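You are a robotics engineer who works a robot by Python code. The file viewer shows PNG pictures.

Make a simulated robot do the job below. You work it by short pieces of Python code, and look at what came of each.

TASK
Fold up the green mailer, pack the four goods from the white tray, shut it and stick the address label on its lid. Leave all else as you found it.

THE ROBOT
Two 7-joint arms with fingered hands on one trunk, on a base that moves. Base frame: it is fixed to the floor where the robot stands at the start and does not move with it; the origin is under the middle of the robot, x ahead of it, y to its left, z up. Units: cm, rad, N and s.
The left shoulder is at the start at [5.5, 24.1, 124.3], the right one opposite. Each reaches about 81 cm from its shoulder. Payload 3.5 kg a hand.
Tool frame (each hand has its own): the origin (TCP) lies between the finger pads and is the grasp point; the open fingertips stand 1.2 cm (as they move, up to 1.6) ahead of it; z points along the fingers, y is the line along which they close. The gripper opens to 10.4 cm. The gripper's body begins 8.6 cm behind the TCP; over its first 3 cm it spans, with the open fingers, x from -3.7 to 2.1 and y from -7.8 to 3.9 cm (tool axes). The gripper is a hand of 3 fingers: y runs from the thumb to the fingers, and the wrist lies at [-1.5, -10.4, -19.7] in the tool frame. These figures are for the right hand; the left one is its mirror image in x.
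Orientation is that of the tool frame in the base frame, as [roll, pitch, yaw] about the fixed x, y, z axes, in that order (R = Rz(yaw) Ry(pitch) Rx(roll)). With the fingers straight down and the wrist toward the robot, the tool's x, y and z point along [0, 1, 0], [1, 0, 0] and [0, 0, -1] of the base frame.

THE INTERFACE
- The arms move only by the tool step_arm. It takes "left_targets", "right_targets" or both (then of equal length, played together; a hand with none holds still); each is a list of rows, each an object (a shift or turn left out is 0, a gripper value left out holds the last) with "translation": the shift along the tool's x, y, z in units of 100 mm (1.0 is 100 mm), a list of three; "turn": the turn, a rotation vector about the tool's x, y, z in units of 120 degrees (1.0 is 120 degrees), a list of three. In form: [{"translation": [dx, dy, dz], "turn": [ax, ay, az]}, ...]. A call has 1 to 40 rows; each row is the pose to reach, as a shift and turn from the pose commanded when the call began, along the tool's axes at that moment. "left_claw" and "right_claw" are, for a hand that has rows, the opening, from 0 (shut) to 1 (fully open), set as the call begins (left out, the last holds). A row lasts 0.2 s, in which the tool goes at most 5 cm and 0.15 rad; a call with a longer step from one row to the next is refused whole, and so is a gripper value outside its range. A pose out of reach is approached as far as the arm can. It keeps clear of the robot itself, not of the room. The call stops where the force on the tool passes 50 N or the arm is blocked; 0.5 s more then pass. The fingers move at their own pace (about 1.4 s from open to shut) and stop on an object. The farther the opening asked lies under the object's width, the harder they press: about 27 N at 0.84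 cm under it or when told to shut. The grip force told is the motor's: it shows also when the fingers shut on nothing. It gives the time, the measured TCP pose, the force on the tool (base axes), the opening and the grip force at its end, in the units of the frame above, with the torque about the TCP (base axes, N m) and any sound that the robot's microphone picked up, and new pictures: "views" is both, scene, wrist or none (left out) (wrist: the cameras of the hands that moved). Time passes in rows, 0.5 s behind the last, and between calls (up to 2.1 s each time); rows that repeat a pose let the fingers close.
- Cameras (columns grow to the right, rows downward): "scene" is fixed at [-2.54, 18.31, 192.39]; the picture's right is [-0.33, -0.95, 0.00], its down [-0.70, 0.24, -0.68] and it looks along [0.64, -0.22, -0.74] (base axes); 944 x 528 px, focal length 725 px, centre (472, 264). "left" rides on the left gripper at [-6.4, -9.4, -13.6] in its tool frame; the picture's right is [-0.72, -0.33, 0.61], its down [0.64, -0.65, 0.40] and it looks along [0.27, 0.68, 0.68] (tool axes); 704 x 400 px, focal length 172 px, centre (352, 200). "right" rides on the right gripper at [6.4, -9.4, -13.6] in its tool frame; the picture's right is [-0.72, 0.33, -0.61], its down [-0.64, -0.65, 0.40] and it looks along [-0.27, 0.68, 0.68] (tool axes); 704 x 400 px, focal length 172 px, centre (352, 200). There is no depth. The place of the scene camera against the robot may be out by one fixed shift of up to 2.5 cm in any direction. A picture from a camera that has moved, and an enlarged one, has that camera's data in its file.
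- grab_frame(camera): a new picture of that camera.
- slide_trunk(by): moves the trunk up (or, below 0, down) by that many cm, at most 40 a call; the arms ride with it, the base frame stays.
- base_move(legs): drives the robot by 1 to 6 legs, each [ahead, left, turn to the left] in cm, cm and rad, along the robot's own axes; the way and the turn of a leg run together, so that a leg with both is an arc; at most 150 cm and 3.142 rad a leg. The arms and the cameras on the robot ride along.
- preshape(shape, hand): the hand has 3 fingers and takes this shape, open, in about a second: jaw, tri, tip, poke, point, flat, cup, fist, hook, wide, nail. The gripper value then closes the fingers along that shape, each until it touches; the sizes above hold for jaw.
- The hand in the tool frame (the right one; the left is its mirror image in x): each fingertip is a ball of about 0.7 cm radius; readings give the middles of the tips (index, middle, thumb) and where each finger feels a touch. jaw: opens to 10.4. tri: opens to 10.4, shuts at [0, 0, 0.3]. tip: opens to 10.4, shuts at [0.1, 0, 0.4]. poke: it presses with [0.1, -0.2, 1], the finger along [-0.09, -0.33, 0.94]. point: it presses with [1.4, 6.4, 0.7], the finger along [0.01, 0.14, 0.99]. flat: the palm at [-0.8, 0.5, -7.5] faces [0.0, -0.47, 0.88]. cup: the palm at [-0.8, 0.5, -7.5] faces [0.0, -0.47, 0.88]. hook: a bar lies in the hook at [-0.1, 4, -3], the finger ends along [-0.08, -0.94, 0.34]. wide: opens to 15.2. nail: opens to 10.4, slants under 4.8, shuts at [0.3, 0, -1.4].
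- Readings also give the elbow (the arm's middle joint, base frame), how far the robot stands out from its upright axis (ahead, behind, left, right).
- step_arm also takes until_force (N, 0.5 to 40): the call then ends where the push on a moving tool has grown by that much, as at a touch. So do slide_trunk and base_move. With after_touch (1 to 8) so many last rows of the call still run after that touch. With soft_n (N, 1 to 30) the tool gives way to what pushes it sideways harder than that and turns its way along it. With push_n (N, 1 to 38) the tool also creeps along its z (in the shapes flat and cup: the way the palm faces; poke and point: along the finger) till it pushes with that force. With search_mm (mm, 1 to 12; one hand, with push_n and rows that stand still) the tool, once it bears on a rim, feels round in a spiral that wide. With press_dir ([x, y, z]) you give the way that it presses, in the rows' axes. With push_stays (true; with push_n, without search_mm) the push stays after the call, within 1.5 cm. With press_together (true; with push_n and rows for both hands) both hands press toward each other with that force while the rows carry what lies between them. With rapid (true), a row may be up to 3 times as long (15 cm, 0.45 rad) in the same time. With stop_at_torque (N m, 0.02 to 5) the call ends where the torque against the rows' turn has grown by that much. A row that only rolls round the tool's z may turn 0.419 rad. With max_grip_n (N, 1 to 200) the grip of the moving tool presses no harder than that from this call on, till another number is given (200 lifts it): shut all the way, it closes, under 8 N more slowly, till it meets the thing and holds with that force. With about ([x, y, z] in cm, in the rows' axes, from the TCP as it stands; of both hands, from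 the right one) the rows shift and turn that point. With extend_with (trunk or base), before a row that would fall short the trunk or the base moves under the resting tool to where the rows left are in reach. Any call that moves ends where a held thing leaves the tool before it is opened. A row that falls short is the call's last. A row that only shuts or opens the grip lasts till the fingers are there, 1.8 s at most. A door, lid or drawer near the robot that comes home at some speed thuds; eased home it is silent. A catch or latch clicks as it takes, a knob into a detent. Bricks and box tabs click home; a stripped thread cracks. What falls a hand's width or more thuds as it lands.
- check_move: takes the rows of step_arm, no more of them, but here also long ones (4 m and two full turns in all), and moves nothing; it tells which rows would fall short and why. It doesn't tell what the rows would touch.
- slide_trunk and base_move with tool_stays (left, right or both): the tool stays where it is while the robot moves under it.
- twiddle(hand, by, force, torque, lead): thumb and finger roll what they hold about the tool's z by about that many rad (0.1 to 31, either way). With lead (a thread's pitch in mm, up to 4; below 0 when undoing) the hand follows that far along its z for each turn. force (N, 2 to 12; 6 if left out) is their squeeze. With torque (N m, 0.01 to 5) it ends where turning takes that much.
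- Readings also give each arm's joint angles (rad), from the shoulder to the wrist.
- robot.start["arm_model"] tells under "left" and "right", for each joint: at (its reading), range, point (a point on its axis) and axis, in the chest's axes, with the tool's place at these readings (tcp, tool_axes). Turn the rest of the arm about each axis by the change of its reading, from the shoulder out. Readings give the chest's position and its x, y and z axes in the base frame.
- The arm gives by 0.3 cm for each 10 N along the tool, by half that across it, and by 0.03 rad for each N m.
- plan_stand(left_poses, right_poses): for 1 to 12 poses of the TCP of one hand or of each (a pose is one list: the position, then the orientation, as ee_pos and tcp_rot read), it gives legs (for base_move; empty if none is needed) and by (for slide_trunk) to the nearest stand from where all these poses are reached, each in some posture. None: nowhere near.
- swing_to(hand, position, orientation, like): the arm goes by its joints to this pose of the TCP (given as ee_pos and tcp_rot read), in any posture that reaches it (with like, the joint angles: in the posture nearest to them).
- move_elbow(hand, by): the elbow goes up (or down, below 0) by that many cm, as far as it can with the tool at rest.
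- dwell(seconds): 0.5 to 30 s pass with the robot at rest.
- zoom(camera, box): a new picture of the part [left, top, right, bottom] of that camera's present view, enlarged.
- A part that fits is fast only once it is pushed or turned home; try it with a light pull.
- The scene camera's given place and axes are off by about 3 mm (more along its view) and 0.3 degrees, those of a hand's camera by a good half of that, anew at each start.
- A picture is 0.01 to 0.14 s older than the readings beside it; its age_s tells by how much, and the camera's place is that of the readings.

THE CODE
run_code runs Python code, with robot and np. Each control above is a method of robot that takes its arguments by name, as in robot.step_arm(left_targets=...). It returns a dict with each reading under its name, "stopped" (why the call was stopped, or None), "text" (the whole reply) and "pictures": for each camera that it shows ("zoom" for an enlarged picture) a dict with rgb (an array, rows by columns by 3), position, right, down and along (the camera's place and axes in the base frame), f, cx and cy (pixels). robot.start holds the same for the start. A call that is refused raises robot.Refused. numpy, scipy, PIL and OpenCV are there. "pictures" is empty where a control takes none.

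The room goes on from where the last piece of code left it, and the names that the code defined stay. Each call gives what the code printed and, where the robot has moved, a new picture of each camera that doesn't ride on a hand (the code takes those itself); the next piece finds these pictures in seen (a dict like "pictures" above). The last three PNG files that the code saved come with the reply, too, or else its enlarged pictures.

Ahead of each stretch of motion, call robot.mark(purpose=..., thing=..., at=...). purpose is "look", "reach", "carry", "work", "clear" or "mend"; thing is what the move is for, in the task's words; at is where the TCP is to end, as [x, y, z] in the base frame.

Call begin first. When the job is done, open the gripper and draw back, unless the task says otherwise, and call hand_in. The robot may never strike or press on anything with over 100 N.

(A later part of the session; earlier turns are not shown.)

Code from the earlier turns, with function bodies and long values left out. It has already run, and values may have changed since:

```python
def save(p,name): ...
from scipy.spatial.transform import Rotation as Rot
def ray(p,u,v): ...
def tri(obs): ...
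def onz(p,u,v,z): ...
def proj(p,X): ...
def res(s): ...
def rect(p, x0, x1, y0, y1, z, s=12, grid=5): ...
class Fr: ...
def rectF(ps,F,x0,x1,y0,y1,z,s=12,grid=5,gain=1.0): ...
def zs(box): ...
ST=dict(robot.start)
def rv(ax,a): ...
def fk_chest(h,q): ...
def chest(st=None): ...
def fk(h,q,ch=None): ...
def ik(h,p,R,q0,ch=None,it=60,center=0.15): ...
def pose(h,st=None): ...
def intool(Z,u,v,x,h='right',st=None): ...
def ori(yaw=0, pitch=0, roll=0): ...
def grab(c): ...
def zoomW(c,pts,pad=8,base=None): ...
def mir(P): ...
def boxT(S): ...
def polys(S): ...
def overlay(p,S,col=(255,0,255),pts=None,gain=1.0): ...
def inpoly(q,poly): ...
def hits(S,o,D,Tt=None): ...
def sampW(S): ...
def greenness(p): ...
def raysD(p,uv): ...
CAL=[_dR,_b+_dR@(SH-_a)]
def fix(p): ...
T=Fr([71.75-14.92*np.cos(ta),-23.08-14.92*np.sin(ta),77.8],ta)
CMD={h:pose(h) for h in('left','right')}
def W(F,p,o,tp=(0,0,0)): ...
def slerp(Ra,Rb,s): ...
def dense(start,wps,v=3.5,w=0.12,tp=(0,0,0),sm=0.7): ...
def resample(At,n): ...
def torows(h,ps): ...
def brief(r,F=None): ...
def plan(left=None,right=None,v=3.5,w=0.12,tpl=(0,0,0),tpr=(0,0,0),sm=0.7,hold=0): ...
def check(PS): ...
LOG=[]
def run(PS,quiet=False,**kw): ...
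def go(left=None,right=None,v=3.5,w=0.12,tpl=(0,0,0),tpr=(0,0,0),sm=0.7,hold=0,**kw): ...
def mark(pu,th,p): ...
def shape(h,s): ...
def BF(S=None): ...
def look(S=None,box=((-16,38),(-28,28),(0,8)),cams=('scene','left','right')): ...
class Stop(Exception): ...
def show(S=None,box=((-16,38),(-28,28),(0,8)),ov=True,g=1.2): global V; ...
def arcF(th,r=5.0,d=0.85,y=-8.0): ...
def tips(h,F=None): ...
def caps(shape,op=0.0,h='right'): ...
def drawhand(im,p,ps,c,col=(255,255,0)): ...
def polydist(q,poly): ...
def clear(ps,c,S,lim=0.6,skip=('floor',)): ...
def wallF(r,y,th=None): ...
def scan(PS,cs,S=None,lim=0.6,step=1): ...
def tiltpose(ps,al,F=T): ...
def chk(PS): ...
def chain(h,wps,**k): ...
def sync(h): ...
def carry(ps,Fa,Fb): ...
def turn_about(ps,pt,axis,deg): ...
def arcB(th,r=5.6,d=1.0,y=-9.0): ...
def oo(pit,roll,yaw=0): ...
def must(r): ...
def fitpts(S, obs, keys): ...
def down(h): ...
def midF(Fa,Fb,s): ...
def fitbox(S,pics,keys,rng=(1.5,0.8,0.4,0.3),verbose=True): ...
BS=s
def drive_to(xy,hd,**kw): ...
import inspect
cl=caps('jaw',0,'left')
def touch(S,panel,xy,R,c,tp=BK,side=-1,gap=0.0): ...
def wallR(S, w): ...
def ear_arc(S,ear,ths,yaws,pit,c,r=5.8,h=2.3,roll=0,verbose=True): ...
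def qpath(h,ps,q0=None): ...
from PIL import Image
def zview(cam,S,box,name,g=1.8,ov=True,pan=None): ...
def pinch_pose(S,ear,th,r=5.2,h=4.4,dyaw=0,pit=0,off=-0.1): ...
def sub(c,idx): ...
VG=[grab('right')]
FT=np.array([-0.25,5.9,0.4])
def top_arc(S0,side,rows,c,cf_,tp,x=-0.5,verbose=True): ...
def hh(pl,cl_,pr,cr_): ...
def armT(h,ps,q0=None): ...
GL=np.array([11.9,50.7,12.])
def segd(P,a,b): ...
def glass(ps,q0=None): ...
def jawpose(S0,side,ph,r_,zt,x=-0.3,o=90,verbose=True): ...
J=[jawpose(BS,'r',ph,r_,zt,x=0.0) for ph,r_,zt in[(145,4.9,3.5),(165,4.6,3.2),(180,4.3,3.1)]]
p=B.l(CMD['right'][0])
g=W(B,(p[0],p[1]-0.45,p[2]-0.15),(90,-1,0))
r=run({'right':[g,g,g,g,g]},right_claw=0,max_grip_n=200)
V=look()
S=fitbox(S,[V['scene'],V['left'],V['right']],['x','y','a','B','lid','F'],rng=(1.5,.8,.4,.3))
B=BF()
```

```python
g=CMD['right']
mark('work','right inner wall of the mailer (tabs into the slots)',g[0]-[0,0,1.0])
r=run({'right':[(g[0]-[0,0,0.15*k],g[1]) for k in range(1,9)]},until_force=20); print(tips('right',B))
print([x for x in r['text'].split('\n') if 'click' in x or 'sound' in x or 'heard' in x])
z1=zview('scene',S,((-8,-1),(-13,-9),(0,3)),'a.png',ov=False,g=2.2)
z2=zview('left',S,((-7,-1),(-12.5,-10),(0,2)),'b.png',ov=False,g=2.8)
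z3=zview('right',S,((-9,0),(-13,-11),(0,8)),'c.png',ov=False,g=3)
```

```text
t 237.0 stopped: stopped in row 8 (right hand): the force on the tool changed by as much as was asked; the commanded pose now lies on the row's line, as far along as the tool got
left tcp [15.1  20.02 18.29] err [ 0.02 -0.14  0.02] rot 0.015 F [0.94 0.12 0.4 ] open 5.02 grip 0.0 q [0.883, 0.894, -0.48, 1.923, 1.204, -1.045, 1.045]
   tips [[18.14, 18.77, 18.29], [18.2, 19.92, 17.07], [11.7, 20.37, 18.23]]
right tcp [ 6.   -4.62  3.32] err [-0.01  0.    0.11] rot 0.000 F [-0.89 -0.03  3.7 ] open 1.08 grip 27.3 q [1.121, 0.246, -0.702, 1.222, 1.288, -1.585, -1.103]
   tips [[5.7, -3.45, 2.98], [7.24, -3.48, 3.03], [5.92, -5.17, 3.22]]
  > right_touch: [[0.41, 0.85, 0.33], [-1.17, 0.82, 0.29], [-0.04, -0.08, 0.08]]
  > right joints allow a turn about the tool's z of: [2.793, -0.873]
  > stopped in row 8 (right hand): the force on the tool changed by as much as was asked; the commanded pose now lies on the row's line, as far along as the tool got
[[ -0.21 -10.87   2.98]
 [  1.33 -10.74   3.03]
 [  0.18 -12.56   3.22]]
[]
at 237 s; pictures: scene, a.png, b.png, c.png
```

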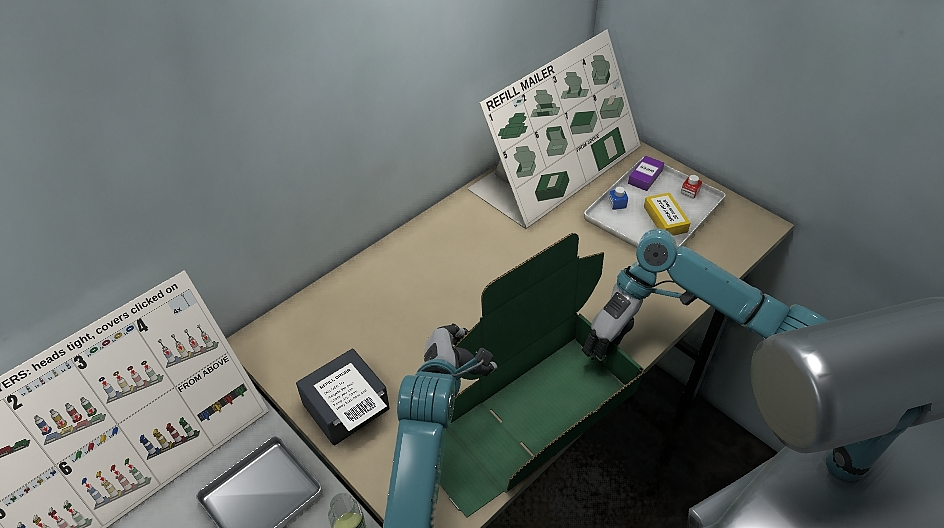

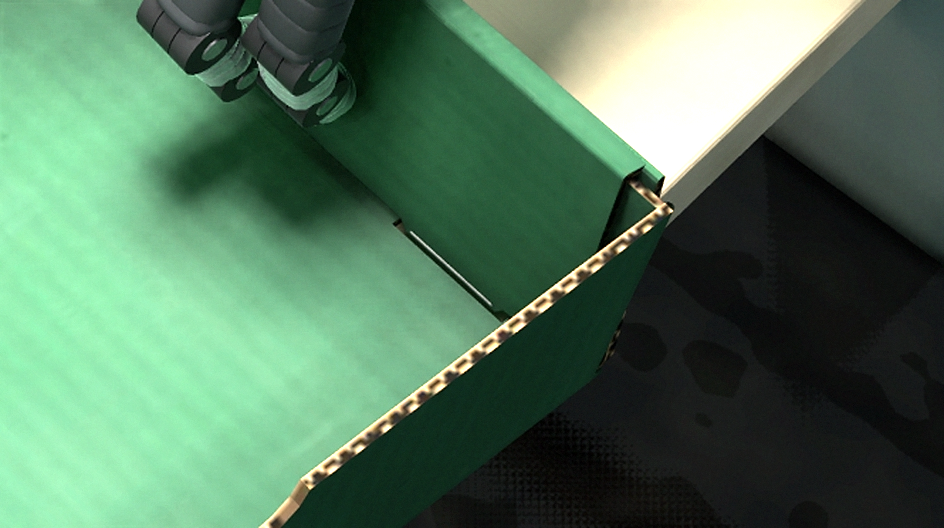

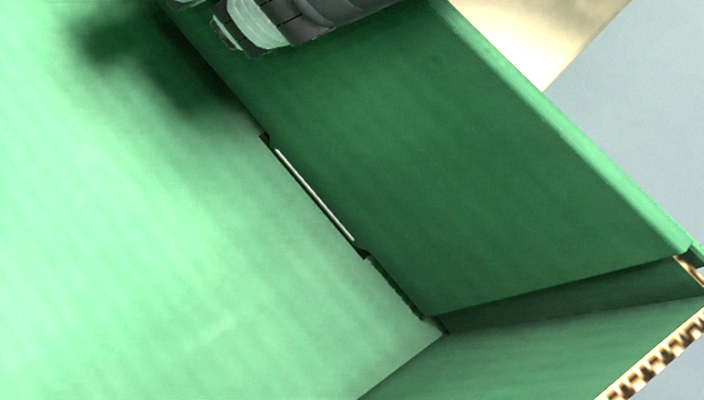

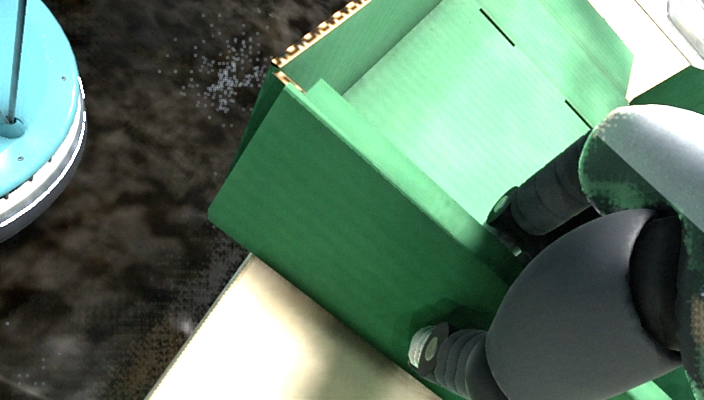

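```python
V=look()
S=dict(BS);S.update({'or':90,'sr':90,'ir':90})
S=fitbox(S,[V['scene'],V['left'],V['right']],['x','y','a','B','lid','F'],rng=(.8,.4,.3))
BS.update(S);B=BF()
zA=zview('scene',S,((-9,-3),(-12.5,-11),(0,8)),'a.png',ov=False,g=2.2)
zB=zview('left',S,((-9,-3),(-12.5,-11),(0,8)),'b.png',ov=False,g=2.8)
zC=zview('right',S,((-9,-6),(-12.5,-11),(5,8)),'c.png',ov=False,g=3)
for nm,p in[('outer top front',(-8,-12.1,7.32)),('inner top front',(-7.7,-11.5,7.32)),('inner bottom front',(-7.3,-11.5,0.14)),('slot',(-2.7,-11.25,0)),('slot',(-5.7,-11.25,0))]:
    print(nm,[np.round(proj(z,B.w(p)),0).tolist() for z in(zA,zB,zC)])
print([B.l(z['position']).round(1) for z in(zA,zB,zC)])
```

```text
{'x': 61.6, 'y': -19.62, 'a': 18.72, 'B': 84.42, 'lid': 2.77, 'F': 85.69} n [326, 173, 275] med 0.087
outer top front [[569.0, 234.0], [499.0, 240.0], [331.0, 165.0]]
inner top front [[540.0, 239.0], [475.0, 237.0], [373.0, 160.0]]
inner bottom front [[475.0, 403.0], [259.0, 284.0], [239.0, 389.0]]
slot [[325.0, 282.0], [126.0, 141.0], [427.0, 526.0]]
slot [[417.0, 366.0], [205.0, 234.0], [311.0, 435.0]]
[array([-46.5,  57.2, 114.5]), array([-1.7, 19.6, 32.4]), array([ -6.2, -21.2,  17.1])]
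at 237 s; pictures: a.png, b.png, c.png
```

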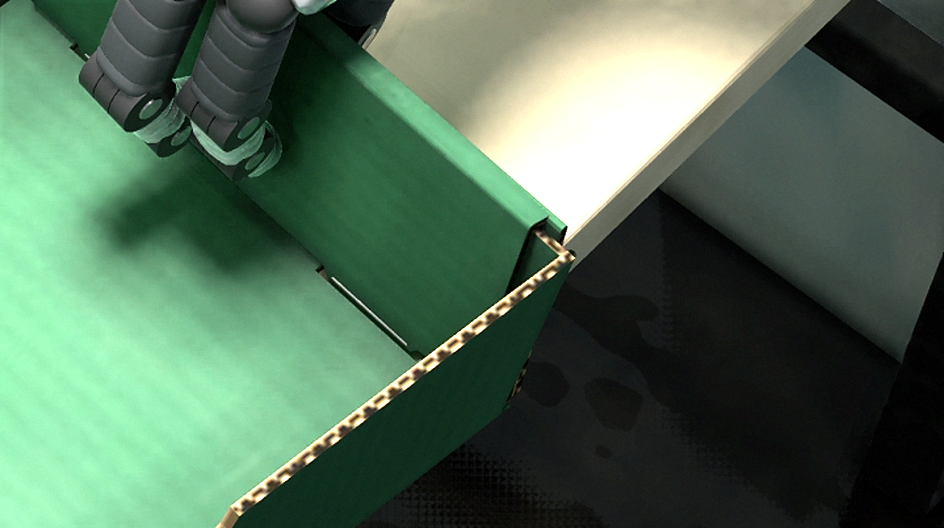

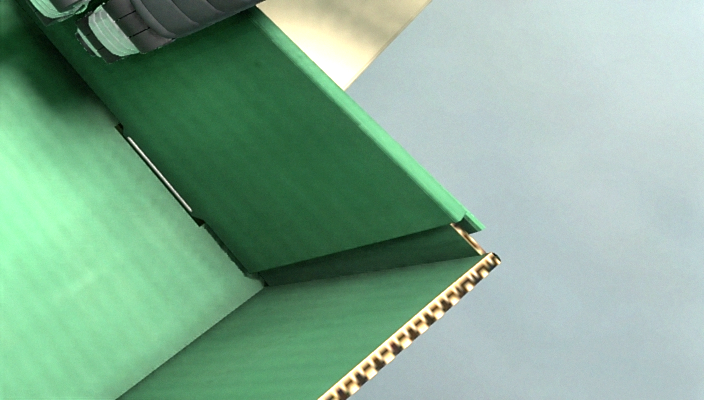

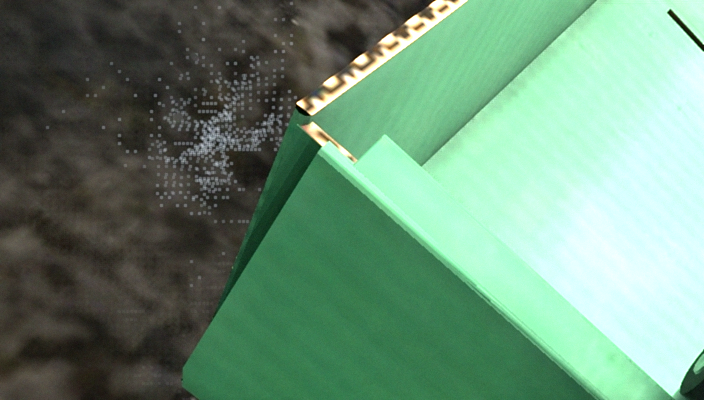

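```python
for nm,obs in[('inner top',[(zA,533,224),(zB,461,219),(zC,386,136)]),('outer top',[(zA,566,229),(zB,484,228),(zC,322,146)])]:
    X,e=tri(obs);print(nm,B.l(X).round(2),np.round(e,2))
g=CMD['right']
mark('clear','right side wall of the mailer',g[0]+[0,0,0.6])
r=run({'right':[(g[0]+[0,0,0.3],g[1]),(g[0]+[0,0,0.6],g[1])]},right_claw=0.27); print(tips('right',B))
zA=zview('scene',S,((-9,8),(-12.5,-9),(0,8)),'a.png',ov=False,g=2.2)
zB=zview('left',S,((-9,8),(-12.5,-9),(0,8)),'b.png',ov=False,g=2.8)
```

```text
inner top [ -7.49 -11.39   7.65] [0.08 0.26 0.28]
outer top [ -7.94 -12.08   7.39] [0.05 0.27 0.3 ]
t 237.9 stopped: None
left tcp [15.14 20.   18.27] err [ 0.06 -0.16 -0.  ] rot 0.015 F [-0.4  -0.15  0.7 ] open 5.02 grip 0.1 q [0.883, 0.894, -0.48, 1.923, 1.204, -1.045, 1.045]
   tips [[18.18, 18.76, 18.27], [18.24, 19.9, 17.05], [11.74, 20.35, 18.21]]
right tcp [ 5.92 -4.71  3.86] err [-0.09 -0.09  0.05] rot 0.004 F [0.86 0.93 0.2 ] open 1.93 grip 0.0 q [1.124, 0.25, -0.702, 1.234, 1.288, -1.593, -1.091]
   tips [[5.71, -3.03, 3.42], [7.35, -3.07, 3.58], [5.94, -5.84, 3.69]]
  > right joints allow a turn about the tool's z of: [2.793, -0.873]
[[ -0.36 -10.46   3.42]
 [  1.28 -10.34   3.58]
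 [  0.15 -13.24   3.69]]
at 238 s; pictures: scene, a.png, b.png
```

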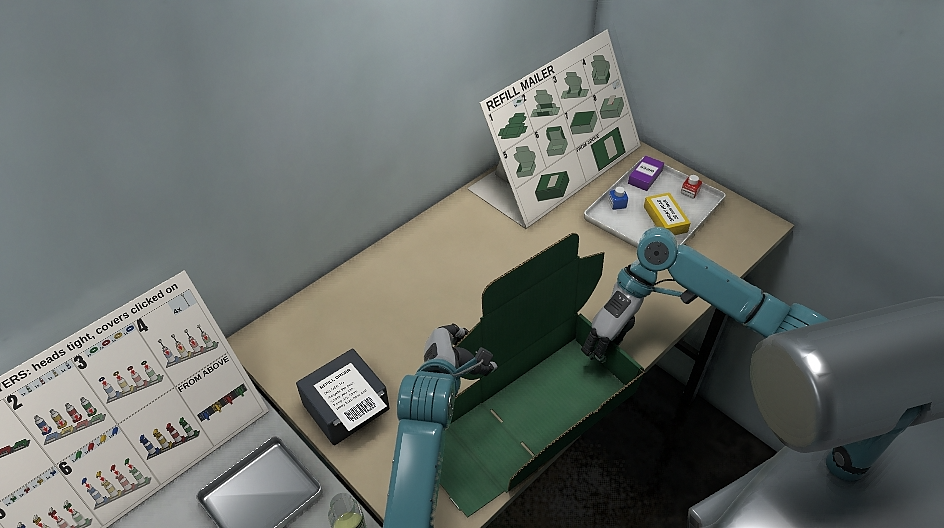

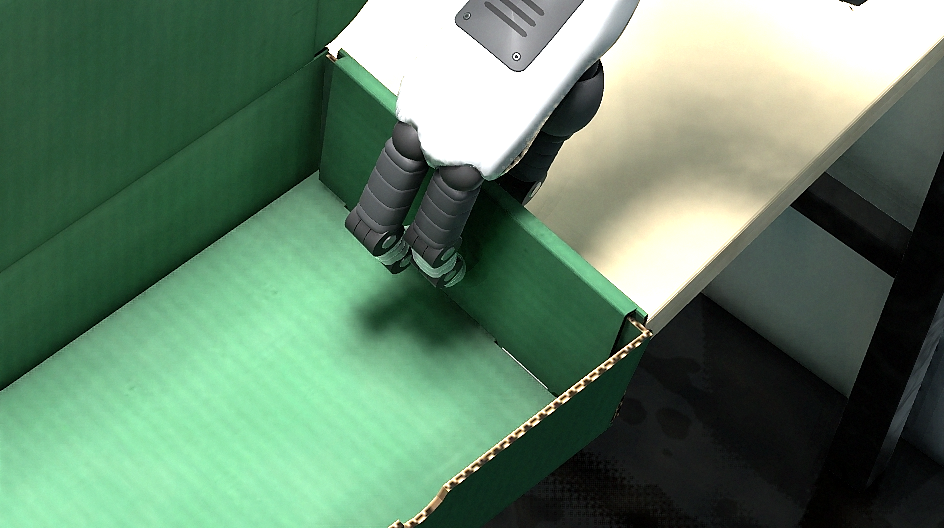

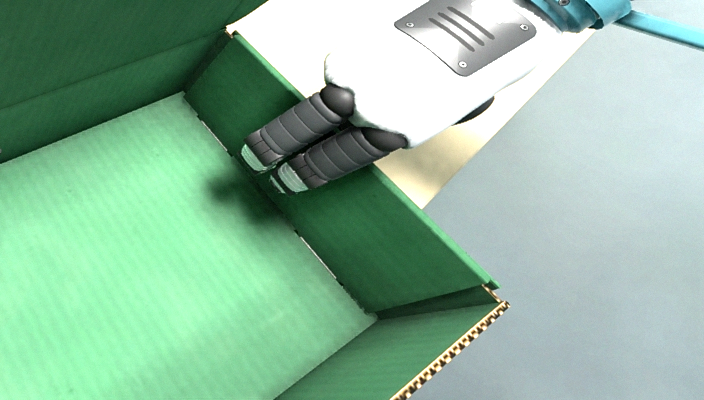

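```python
def snd(r): return [x for x in r['text'].split('\n') if any(w in x.lower() for w in('click','sound','heard','thud','micro'))]
print(snd(r))
up=W(B,(0.1,-11.85,9.9),(90,0,0))
mark('reach','top of the right side wall',up[0])
r=go(right=[up],v=2.5,quiet=True); must(r); print(snd(r))
r=run({'right':[up]},right_claw=0,quiet=True); must(r); print(tips('right',B),snd(r))
dn=W(B,(0.1,-11.8,9.0),(90,0,0))
mark('work','top of the right side wall (tabs into the slots)',dn[0])
r=run({'right':[dn]*10},push_n=20); print(tips('right',B),snd(r))
zA=zview('scene',S,((-9,8),(-12.5,-9),(0,8)),'a.png',ov=False,g=2.2)
zB=zview('left',S,((-9,8),(-12.5,-9),(0,8)),'b.png',ov=False,g=2.8)
```

```text
[]
[]
[[ -0.58 -11.41   9.31]
 [  1.14 -11.7    9.37]
 [  0.03 -12.64   9.48]] []
t 243.2 stopped: None
left tcp [14.92 20.07 18.29] err [-0.16 -0.09  0.02] rot 0.015 F [ 0.29  0.64 -0.1 ] open 5.02 grip 0.0 q [0.883, 0.894, -0.48, 1.922, 1.204, -1.045, 1.044]
   tips [[17.95, 18.83, 18.29], [18.02, 19.97, 17.07], [11.51, 20.42, 18.23]]
right tcp [ 5.95 -4.48  8.4 ] err [-0.05 -0.01  0.63] rot 0.000 F [-3.34 -0.57 20.9 ] open 0.0 grip 4.9 q [1.18, 0.25, -0.667, 1.281, 1.325, -1.656, -1.016]
   tips [[5.44, -3.81, 7.93], [6.99, -4.78, 8.24], [5.9, -4.64, 8.17]]
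  > left_mean force: [0.42, -0.09, -0.15]
  > right_mean force: [-2.61, -2.06, 17.92]
  > right_touch: [-, -, [-0.17, -0.2, 0.67]]
  > right joints allow a turn about the tool's z of: [2.443, -0.873]
  > heard: click, click
[[ -0.55 -11.27   7.93]
 [  1.08 -12.08   8.24]
 [ -0.02 -12.06   8.17]] ['heard: click, click']
at 243 s; pictures: scene, a.png, b.png
```

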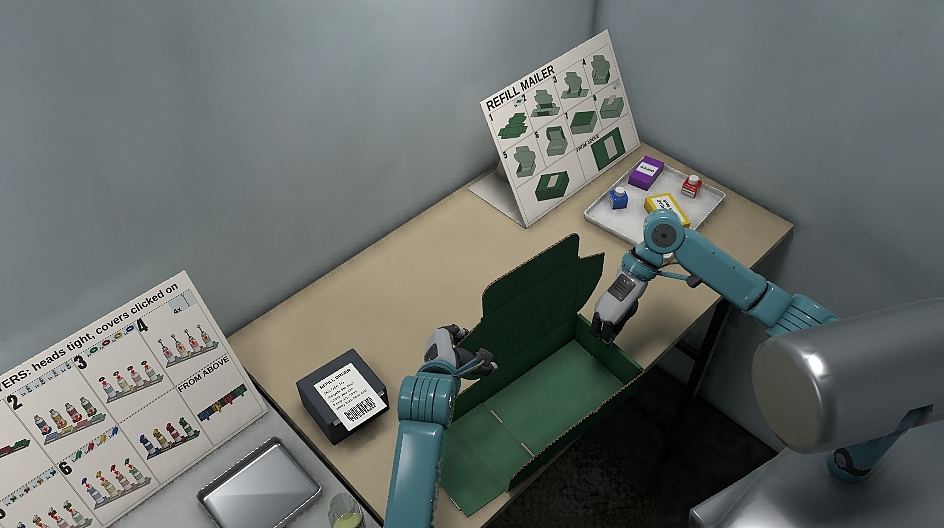

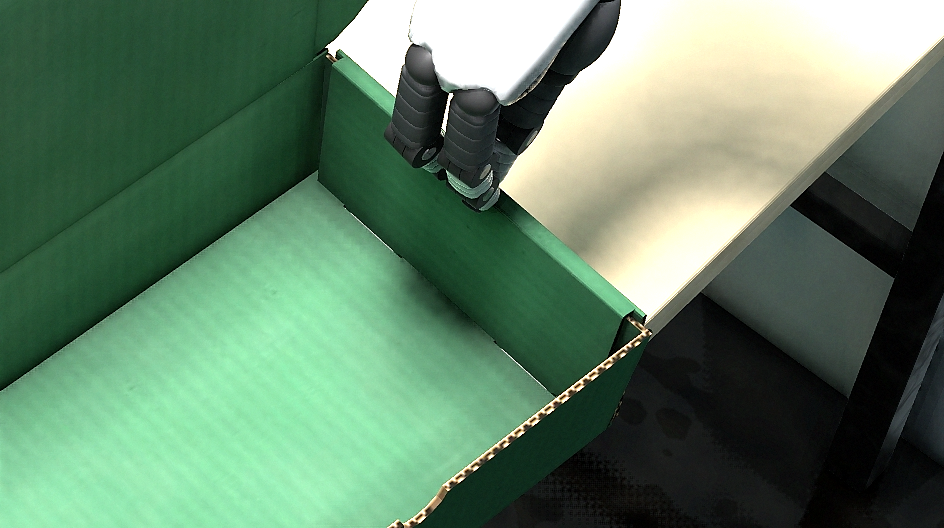

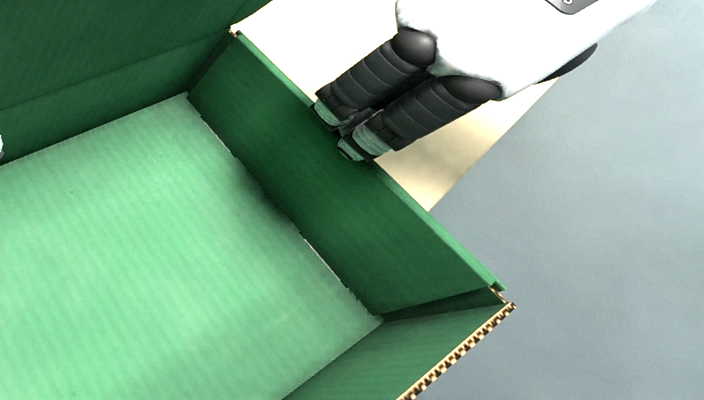

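```python
zg=zs((590,145,730,250));Image.fromarray(zg['rgb']).save('a.png')
Image.fromarray(VG[0]['rgb']).resize((1408,800)).save('b.png')
print([T.l(v['position']).round(1) for v in VG])
```

```text
[array([  7.7, -20.1,  14.5]), array([  1. , -17.4,  14.8]), array([  2.8, -12.3,  14.2]), array([23.6, 29.1, 38.2])]
at 243 s; pictures: a.png, b.png
```

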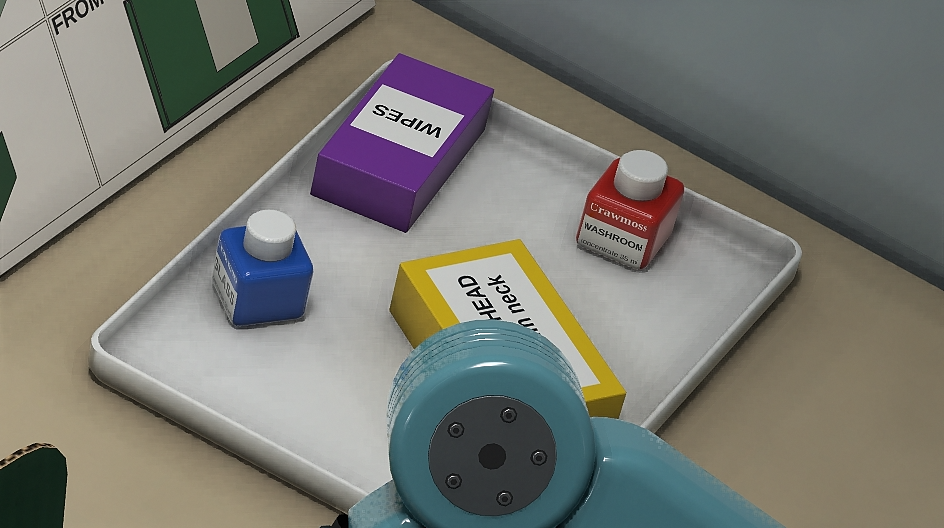

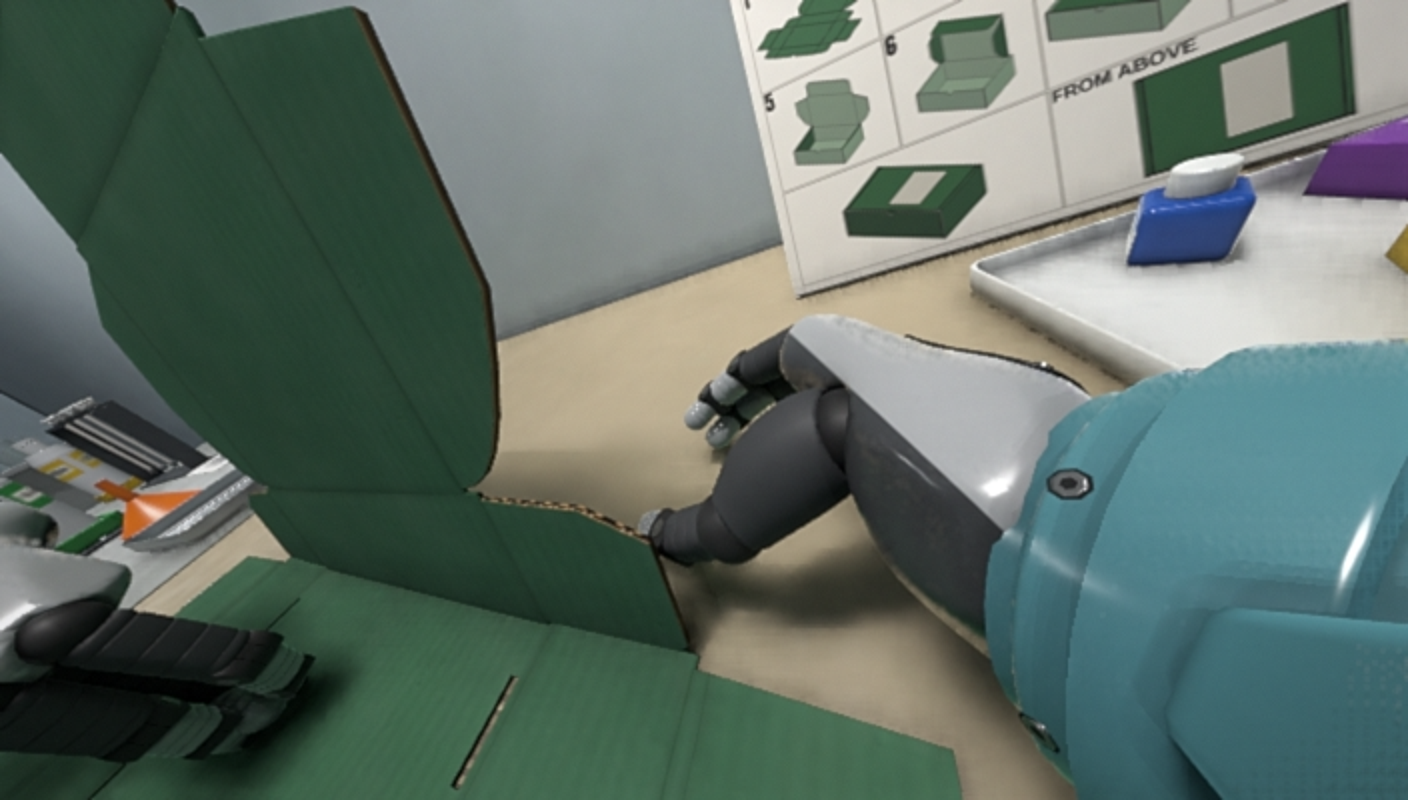

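```python
X,e=tri([(zg,270,222),(VG[0],1208/2,160/2)]);print('blue cap top',T.l(X),e)
X,e=tri([(zg,234,328),(VG[0],1128/2,265/2)]);print('blue bottom corner',T.l(X),e)
X,e=tri([(zg,311,194),(VG[0],1304/2,193/2)]);print('purple bottom corner',T.l(X),e)
X,e=tri([(zg,318,152),(VG[0],1329/2,147/2)]);print('purple top corner',T.l(X),e)
z0=T.o[2]
for nm,uv,zz in[('purple',[(318,152),(415,191),(494,90),(400,55)],4.0),('red cap',[(643,165)],6.0),('yellow',[(399,263),(520,240),(626,393)],4.2),('tray',[(92,343),(392,60),(802,247)],2)]:
    print(nm,[T.l(onz(zg,*p,z0+zz)).round(1).tolist() for p in uv])
bx,by,bh=ST['robot x, y, heading'];print('base T',T.l([bx,by,0]).round(1),np.degrees(bh)-24.45,'B',B.l([bx,by,0]).round(1), T.a)
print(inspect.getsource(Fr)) 
```

```text
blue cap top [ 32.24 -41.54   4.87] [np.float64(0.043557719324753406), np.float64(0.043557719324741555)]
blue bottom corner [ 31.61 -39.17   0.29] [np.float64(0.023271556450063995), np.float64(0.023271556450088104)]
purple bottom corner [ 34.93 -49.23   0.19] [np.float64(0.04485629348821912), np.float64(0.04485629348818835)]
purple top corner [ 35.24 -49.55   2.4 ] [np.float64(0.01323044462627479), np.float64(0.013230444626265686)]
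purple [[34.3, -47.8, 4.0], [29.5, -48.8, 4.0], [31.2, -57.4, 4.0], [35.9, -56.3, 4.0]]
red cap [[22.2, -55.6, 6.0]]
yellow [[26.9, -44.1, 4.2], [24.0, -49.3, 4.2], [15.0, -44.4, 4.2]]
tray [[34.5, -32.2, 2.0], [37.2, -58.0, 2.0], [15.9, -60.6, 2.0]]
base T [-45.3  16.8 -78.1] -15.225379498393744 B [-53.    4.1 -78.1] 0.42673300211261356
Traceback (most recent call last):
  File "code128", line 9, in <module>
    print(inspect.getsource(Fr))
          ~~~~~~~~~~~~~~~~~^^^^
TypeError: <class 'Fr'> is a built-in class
at 243 s; pictures: none, as the robot has not moved
```

```python
g=W(B,(0.2,-12.0,4.4),(90,0,0));up=W(B,(0.1,-11.9,9.6),(90,0,0))
mark('reach','right side wall of the mailer',g[0])
r=run({'right':[up,up]},right_claw=0.3,quiet=True); must(r); sync('right')
print(tips('right',B),r['right_opening'],snd(r))
r=go(right=[g],v=2.2,quiet=True); must(r)
r=run({'right':[g]},right_claw=0,max_grip_n=25); must(r); print(tips('right',B),snd(r))
V=look()
S=fitbox(BS,[V['scene'],V['left'],V['right']],['x','y','a','B','lid','F'],rng=(1.5,.8,.4,.3))
BS.update(S);B=BF();show()
# rigid carry target
bx,by,bh=ST['robot x, y, heading'];bl=B.l([bx,by,0]);da=bh-B.a
aT=np.radians(10.0);cT=T.w([7.2,-10,0]);an=T.a+aT
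tgt=cT[:2]+Rot.from_euler('z',an).as_matrix()[:2,:2]@bl[:2];hd=an+da
print('target base',tgt,hd,T.l([*tgt,0]))
d=Rot.from_euler('z',-bh).as_matrix()[:2,:2]@(tgt-[bx,by]);dt=hd-bh
V_=np.array([[np.sin(dt),-(1-np.cos(dt))],[1-np.cos(dt),np.sin(dt)]])/dt;leg=np.linalg.solve(V_,d);print(leg,dt)
cl0=Rot.from_euler('z',-bh).as_matrix()[:2,:2]@(B.o[:2]-[bx,by])
for s in np.linspace(0,1,6):
    a=max(dt*s,1e-6);Vs=np.array([[np.sin(a),-(1-np.cos(a))],[1-np.cos(a),np.sin(a)]])/a
    p=np.array([bx,by])+Rot.from_euler('z',bh).as_matrix()[:2,:2]@(Vs@leg*s);c=p+Rot.from_euler('z',bh+a).as_matrix()[:2,:2]@cl0
    print(T.l([*p,0])[:2].round(1),T.l([*c,0])[:2].round(1))
```

```text
[[ -0.55  -9.65   8.92]
 [  1.19  -9.76   8.9 ]
 [  0.07 -14.15   9.06]] 2.62 []
t 247.2 stopped: None
left tcp [15.17 19.95 18.14] err [ 0.09 -0.22 -0.13] rot 0.015 F [-0.39 -0.37  0.3 ] open 5.0 grip 0.1 q [0.883, 0.894, -0.48, 1.922, 1.204, -1.045, 1.044]
   tips [[18.2, 18.69, 18.13], [18.27, 19.83, 16.91], [11.76, 20.31, 18.09]]
right tcp [ 6.13 -4.74  4.19] err [ 0.02 -0.13 -0.21] rot 0.013 F [-1.24 -0.31  0.7 ] open 0.46 grip 25.0 q [1.134, 0.239, -0.688, 1.208, 1.295, -1.604, -1.093]
   tips [[4.83, -3.99, 3.92], [7.27, -3.79, 3.76], [5.93, -5.77, 3.85]]
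  > left_mean force: [0.0, -0.05, -0.1]
  > right_mean force: [0.05, -0.09, 0.16]
  > right_touch: [[1.3, 0.2, 0.35], [-1.13, 0.75, 0.36], [0.21, -0.56, 0.34]]
  > right joints allow a turn about the tool's z of: [2.618, -0.698]
[[ -1.14 -11.51   3.92]
 [  1.27 -11.07   3.76]
 [  0.13 -13.18   3.85]] []
{'x': 59.8, 'y': -20.95, 'a': 28.59, 'B': 85.02, 'lid': 1.13, 'F': 85.06} n [346, 193, 244] med 0.078
target base [ 20.56 -52.18] 0.2613496026482097 [-43.72  -5.31 -78.07]
[  6.23 -21.23] 0.10234960264820972
[-45.3  16.8] [4.9 6.9]
[-45.1  12.3] [5.2 3.5]
[-44.9   7.9] [5.6 0.1]
[-44.6   3.5] [ 6.1 -3.3]
[-44.2  -0.9] [ 6.6 -6.6]
[-43.7  -5.3] [  7.2 -10. ]
at 247 s; pictures: scene, a.png, b.png
```

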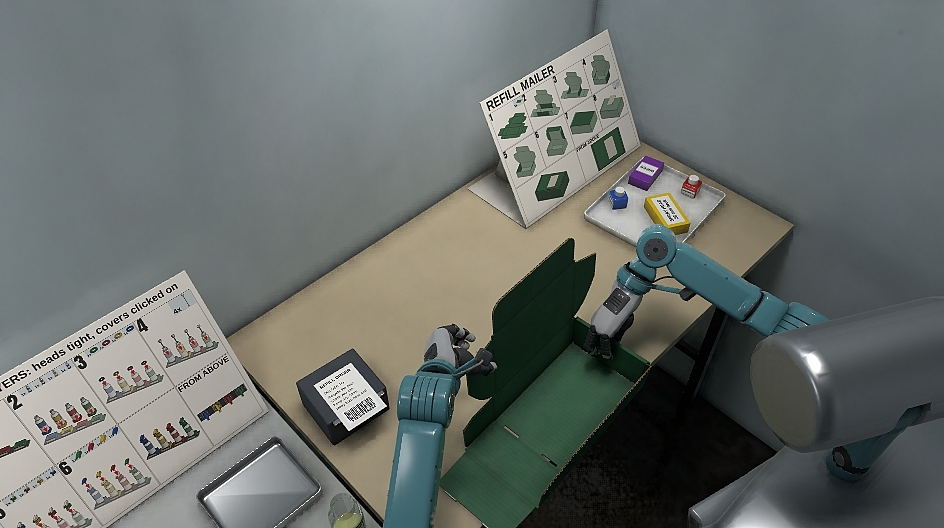

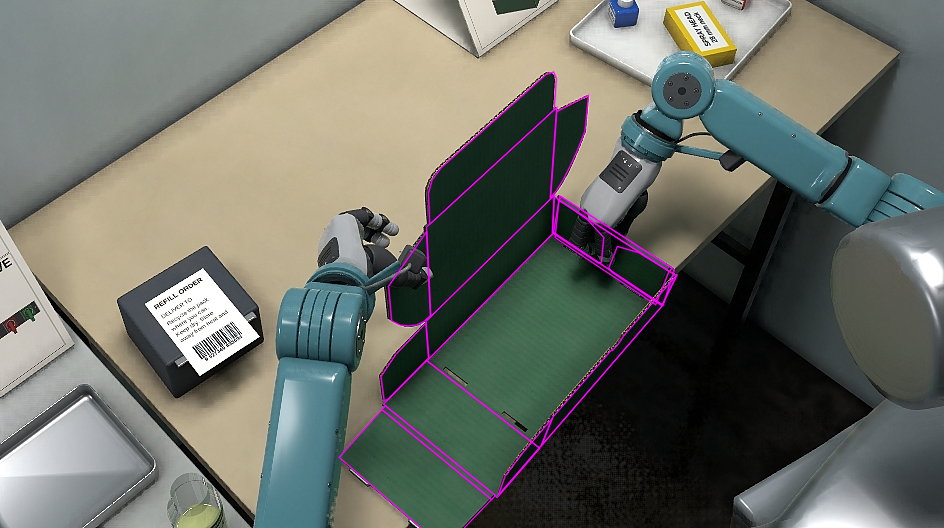

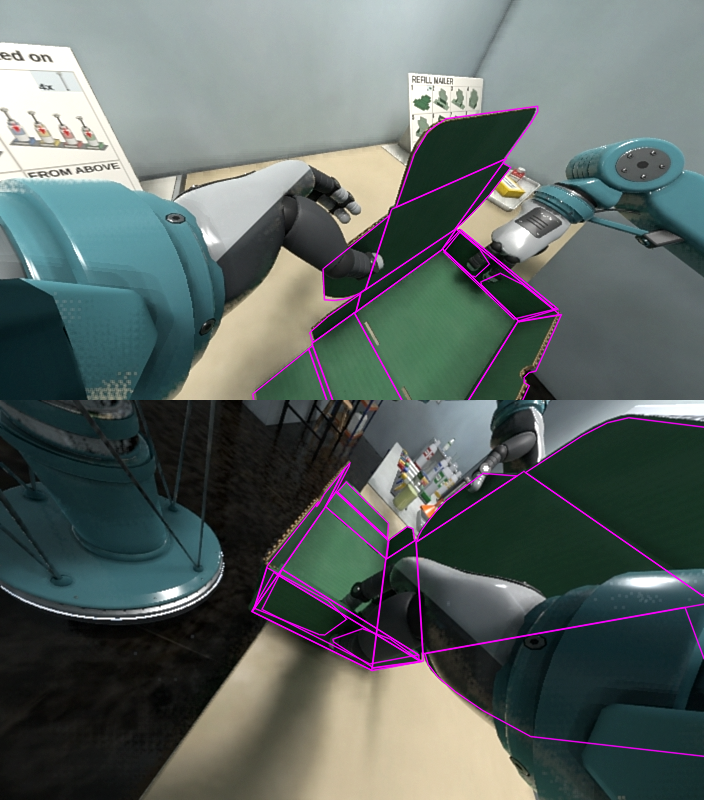

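```python
print(B.l([bx,by,0]).round(1),np.degrees(bh-B.a))
def mk_left(S0,verbose=False):
    F=BF(S0);o={}
    ths=np.array([-8,15,40,65,90,115,128,138.])
    o['B']=ear_arc(S0,'eBl',ths,np.interp(ths,[-8,65,138],[-66,-80,-80]),np.interp(ths,[-8,65,138],[30,36,36]),cl,r=5.7,h=3.0,verbose=verbose)
    S1=dict(S0);S1['eBl']=82
    o['F']=ear_arc(S1,'eFl',ths,np.interp(ths,[-8,138],[-66,-100]),36,cl,r=5.7,h=2.6,verbose=verbose)
    S1['eFl']=80;o['S']=[]
    for a,x,yw,pt,ef in[(0,-5.7,45,68,80),(15,-5.7,50,65,80),(35,-5.2,60,58,80),(55,-3.6,72,50,84),(75,-1.8,84,45,88),(90,-0.8,90,42,90)]:
        S2=dict(S1);S2.update({'ol':a,'eFl':ef,'eBl':max(82,ef)})
        ps,info=touch(S2,'il',(x,25.3),F.R@ori(-yw,pt,0),clfi,tp=FTl);o['S'].append(ps)
        if verbose: print(a,F.l(ps[0]).round(1),info,clear(ps,clo,S2,1.5,skip=('il',)))
    S1.update(eFl=90,eBl=90)
    o['T']=top_arc(S1,'l',[(83,42,5.3,38),(85,60,5.3,30),(86,80,5.3,22)],clo,clfi,FTl,verbose=verbose)
    o['J']=[jawpose(S1,'l',ph,r_,zt,x=0,verbose=verbose) for ph,r_,zt in[(95,5.1,4.0),(120,5.0,3.9),(145,4.9,3.5),(165,4.6,3.2)]]
    return o
clo=caps('jaw',10.4,'left');clfi=sub(clo,[6,7,8,9]);FTl=FT*[-1,1,1]
LO=mk_left(BS)
a=(LO['B'][0][0]+B.R@[0,5,6],LO['B'][0][1]);b=(LO['F'][0][0]+B.R@[0,5,0],LO['F'][0][1])
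for nm,seq in[('back',[a]+LO['B']),('front',[a,b]+LO['F']),('side',[a,b]+LO['S']+LO['T']+[j[0] for j in LO['J']])]:
    t=robot.check_move(left_targets=torows('left',chain('left',seq)['left']))['text'];print(nm,t[:500])
```

```text
[-49.3  13.5 -78.1] -19.4757707908365
back every row is in reach
left fingertips at the last pose, as now bent (base frame): [[59.4, -13.9, 83.3], [60.7, -12.9, 83.1], [56.2, -9.5, 79.7]]
front every row is in reach
left fingertips at the last pose, as now bent (base frame): [[52.8, -17.5, 82.8], [54.4, -17.0, 82.9], [51.9, -12.1, 79.2]]
side every row is in reach
left fingertips at the last pose, as now bent (base frame): [[55.4, -14.2, 81.3], [56.9, -13.4, 81.3], [52.8, -8.2, 81.5]]
at 247 s; pictures: scene
```

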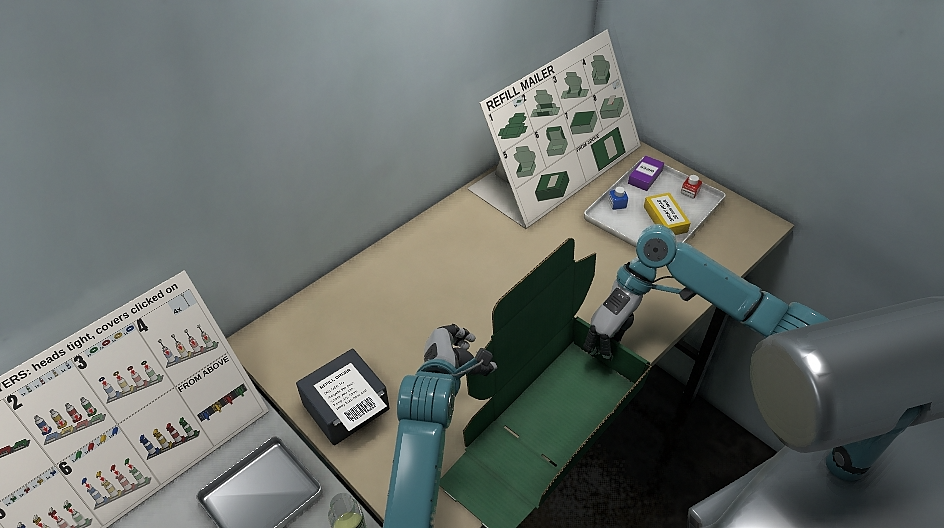

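```python
Bold=B
mark('carry','mailer (to free its left side)',T.w([9.3,-21.8,4.3]))
r=drive_to(tgt,hd); print(snd(r))
S=dict(BS);S.update(x=cT[0],y=cT[1],a=np.degrees(an))
V=look(S)
S=fitbox(S,[V['scene']],['x','y','a','B','lid'],rng=(3,1.5,.8,.4,.3))
show(S)
```

```text
leg [6.233610683952219, -21.228165094537374, 0.10234960264820972]
t 249.2 stopped: None
left tcp [15.83  3.94 18.11] err [  0.75 -16.23  -0.16] rot 0.099 F [0.44 0.24 0.4 ] open 5.03 grip 0.0 q [0.883, 0.894, -0.48, 1.922, 1.204, -1.045, 1.044]
   tips [[18.97, 2.99, 18.1], [18.92, 4.13, 16.88], [12.41, 3.96, 18.06]]
right tcp [  9.47 -21.57   4.17] err [  3.36 -16.96  -0.23] rot 0.101 F [-0.33  0.48  0.  ] open 0.51 grip 25.1 q [1.136, 0.237, -0.688, 1.204, 1.295, -1.604, -1.098]
   tips [[9.12, -20.74, 3.87], [10.55, -20.5, 3.86], [9.34, -22.5, 3.92]]
  > right_touch: [[0.29, 0.46, 0.37], [-1.02, 0.54, 0.34], [0.05, -0.46, 0.25]]
[20.04, -52.04, 0.264]
[]
{'x': 70.47, 'y': -34.22, 'a': 26.14, 'B': 89.08, 'lid': -4.47} n [263] med 0.114
at 249 s; pictures: scene, a.png, b.png
```

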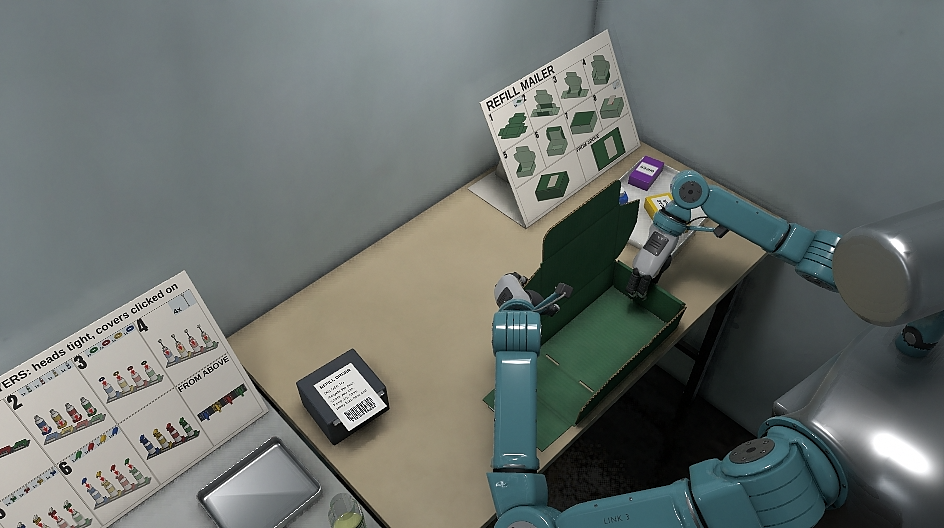

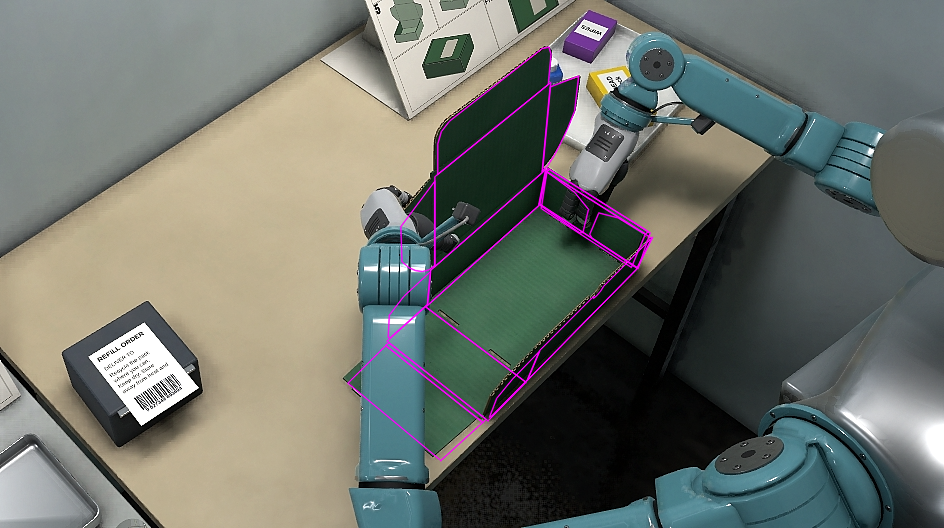

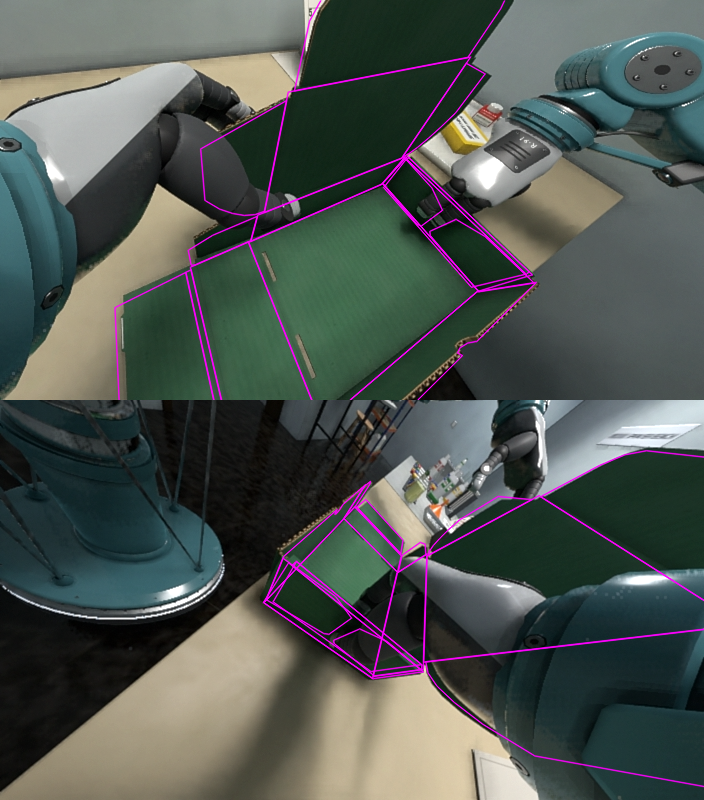

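```python
S0=dict(BS);S0.update(x=70.8,y=-34.2,a=24.5,B=85,lid=2)
Sa=fitbox(S0,[V['scene']],['x','y','a'],rng=(1.5,.8,.4,.3))
Sb=fitbox(Sa,[V['left'],V['right']],['x','y','a','B','lid'],rng=(1.5,.8,.4,.3))
Sc=fitbox(Sb,[V['scene']],['x','y','a'],rng=(.8,.4,.3))
show(Sb)
```

```text
{'x': 70.78, 'y': -34.03, 'a': 24.69} n [219] med 0.066
{'x': 70.58, 'y': -34.46, 'a': 24.59, 'B': 85.64, 'lid': 0.92} n [150, 303] med 0.094
{'x': 70.73, 'y': -34.04, 'a': 24.7} n [231] med 0.083
at 249 s; pictures: a.png, b.png
```

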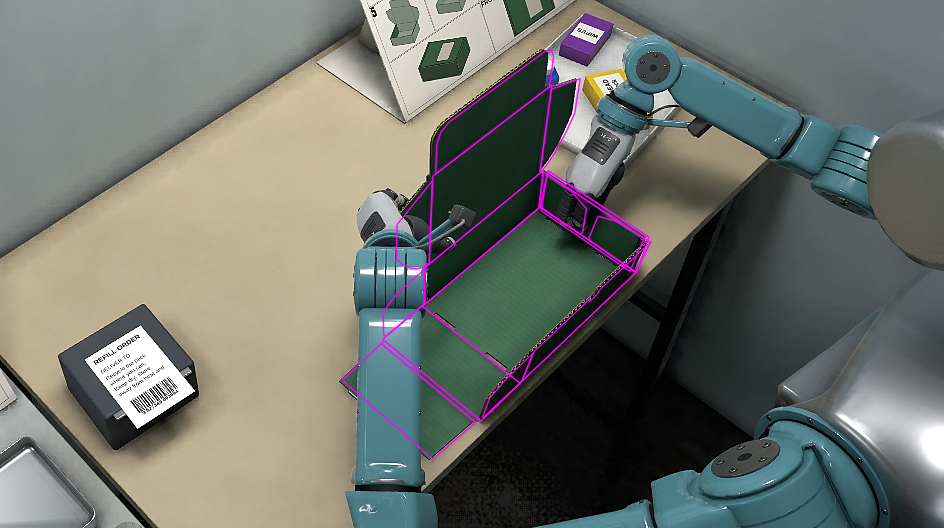

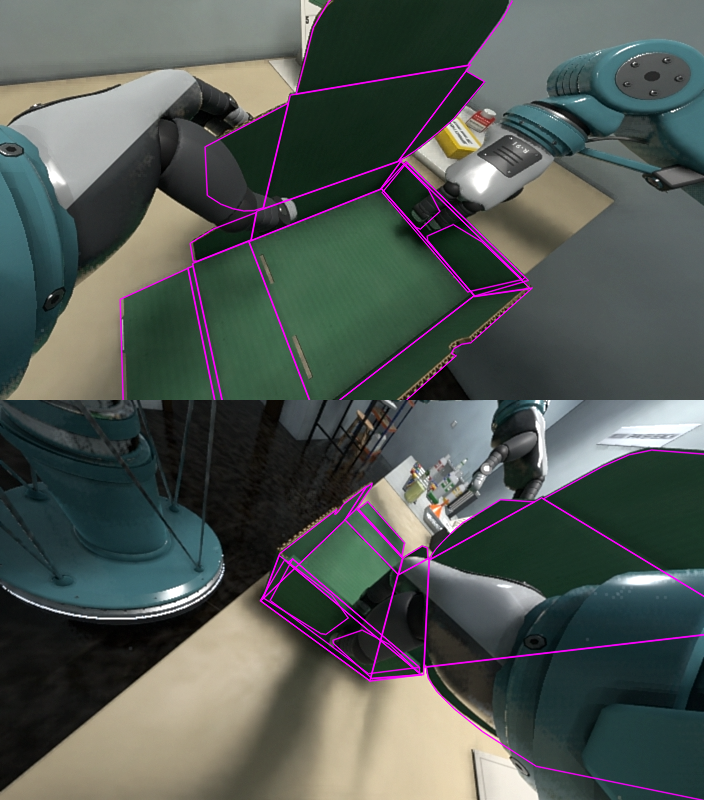

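```python
def drift(dx,dy):
    global CAL,T,GL
    CAL=(CAL[0],np.array(CAL[1])+[dx,dy,0]); T=Fr(T.o+[dx,dy,0],T.a)
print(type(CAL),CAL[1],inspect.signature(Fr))
try:
    T2=Fr(T.o+[0,0,0],T.a);print(T2.l(B.o),T.l(B.o))
except Exception as e: print(e)
print(grab('left')['position'],pose('left')[0]+pose('left')[1]@[-6.4,-9.4,-13.6])
print(grab('right')['position'],pose('right')[0]+pose('right')[1]@[6.4,-9.4,-13.6])
```

```text
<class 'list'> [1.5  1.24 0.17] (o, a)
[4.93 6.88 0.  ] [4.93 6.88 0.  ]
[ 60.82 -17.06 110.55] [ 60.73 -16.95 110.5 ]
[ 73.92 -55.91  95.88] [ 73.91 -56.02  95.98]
at 249 s; pictures: none, as the robot has not moved
```

```python
drift(-0.16,-0.42); BS.update(Sb); B=BF(); print(T.l(B.o),BS['a']-24.45)
pv=CMD['right'][0].copy()
Lw=[turn_about(CMD['left'],pv,[0,0,1],d) for d in(5.5,11)];Rw=[turn_about(CMD['right'],pv,[0,0,1],d) for d in(5.5,11)]
PS=plan(left=Lw,right=Rw,v=1.2);print(chk(PS))
mark('carry','mailer (to free its left side)',Rw[-1][0])
r=run(PS); must(r)
F2=Fr(pv+rv([0,0,1],np.radians(11))@(B.o-pv),B.a+np.radians(11))
S=dict(BS);S.update(x=F2.o[0],y=F2.o[1],a=np.degrees(F2.a))
V=look(S)
S=fitbox(S,[V['scene'],V['left'],V['right']],['x','y','a','B','lid'],rng=(3,1.5,.8,.4,.3))
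BS.update(S);B=BF();print(T.l(B.o),BS['a']-24.45,[T.l(B.w([x,y,0])).round(1) for x,y in[(-7.4,27),(-5.7,25.3),(-8,12)]])
show(S)
```

```text
[ 9.46 -9.56  0.  ] 0.1387513287307378
every row is in reach
t 251.5 stopped: None
left tcp [11.11  4.98 18.38] err [-0.06 -0.01  0.27] rot 0.008 F [0.25 1.75 0.3 ] open 5.04 grip 0.0 q [0.698, 1.0, -0.396, 2.264, 0.913, -1.096, 1.485]
   tips [[14.38, 4.67, 18.39], [14.11, 5.78, 17.17], [7.75, 4.34, 18.31]]
right tcp [  9.76 -21.27   4.14] err [-0.03 -0.02 -0.03] rot 0.005 F [ 0.26  0.1  -0.1 ] open 0.5 grip 24.9 q [1.225, 0.213, -0.778, 1.059, 1.403, -1.649, -1.302]
   tips [[9.15, -20.51, 3.86], [10.62, -20.02, 3.84], [9.83, -22.2, 3.93]]
  > left_touch: [[-0.62, 2.54, 0.41], -, -]
  > right_touch: [[0.37, 0.5, 0.28], [-1.09, 0.43, 0.33], [0.18, -0.39, 0.16]]
  > left joints allow a turn about the tool's z of: [0.524, -1.92]
  > right joints allow a turn about the tool's z of: [2.967, -0.524]
{'x': 68.81, 'y': -35.57, 'a': 34.63, 'B': 85.75, 'lid': 3.0} n [327, 167, 286] med 0.092
[ 7.39 -9.84  0.  ] 10.178688236093588 [array([-4.7, 15.4,  0. ]), array([-2.7, 14.1,  0. ]), array([-2.6,  0.6,  0. ])]
at 252 s; pictures: scene, a.png, b.png
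```

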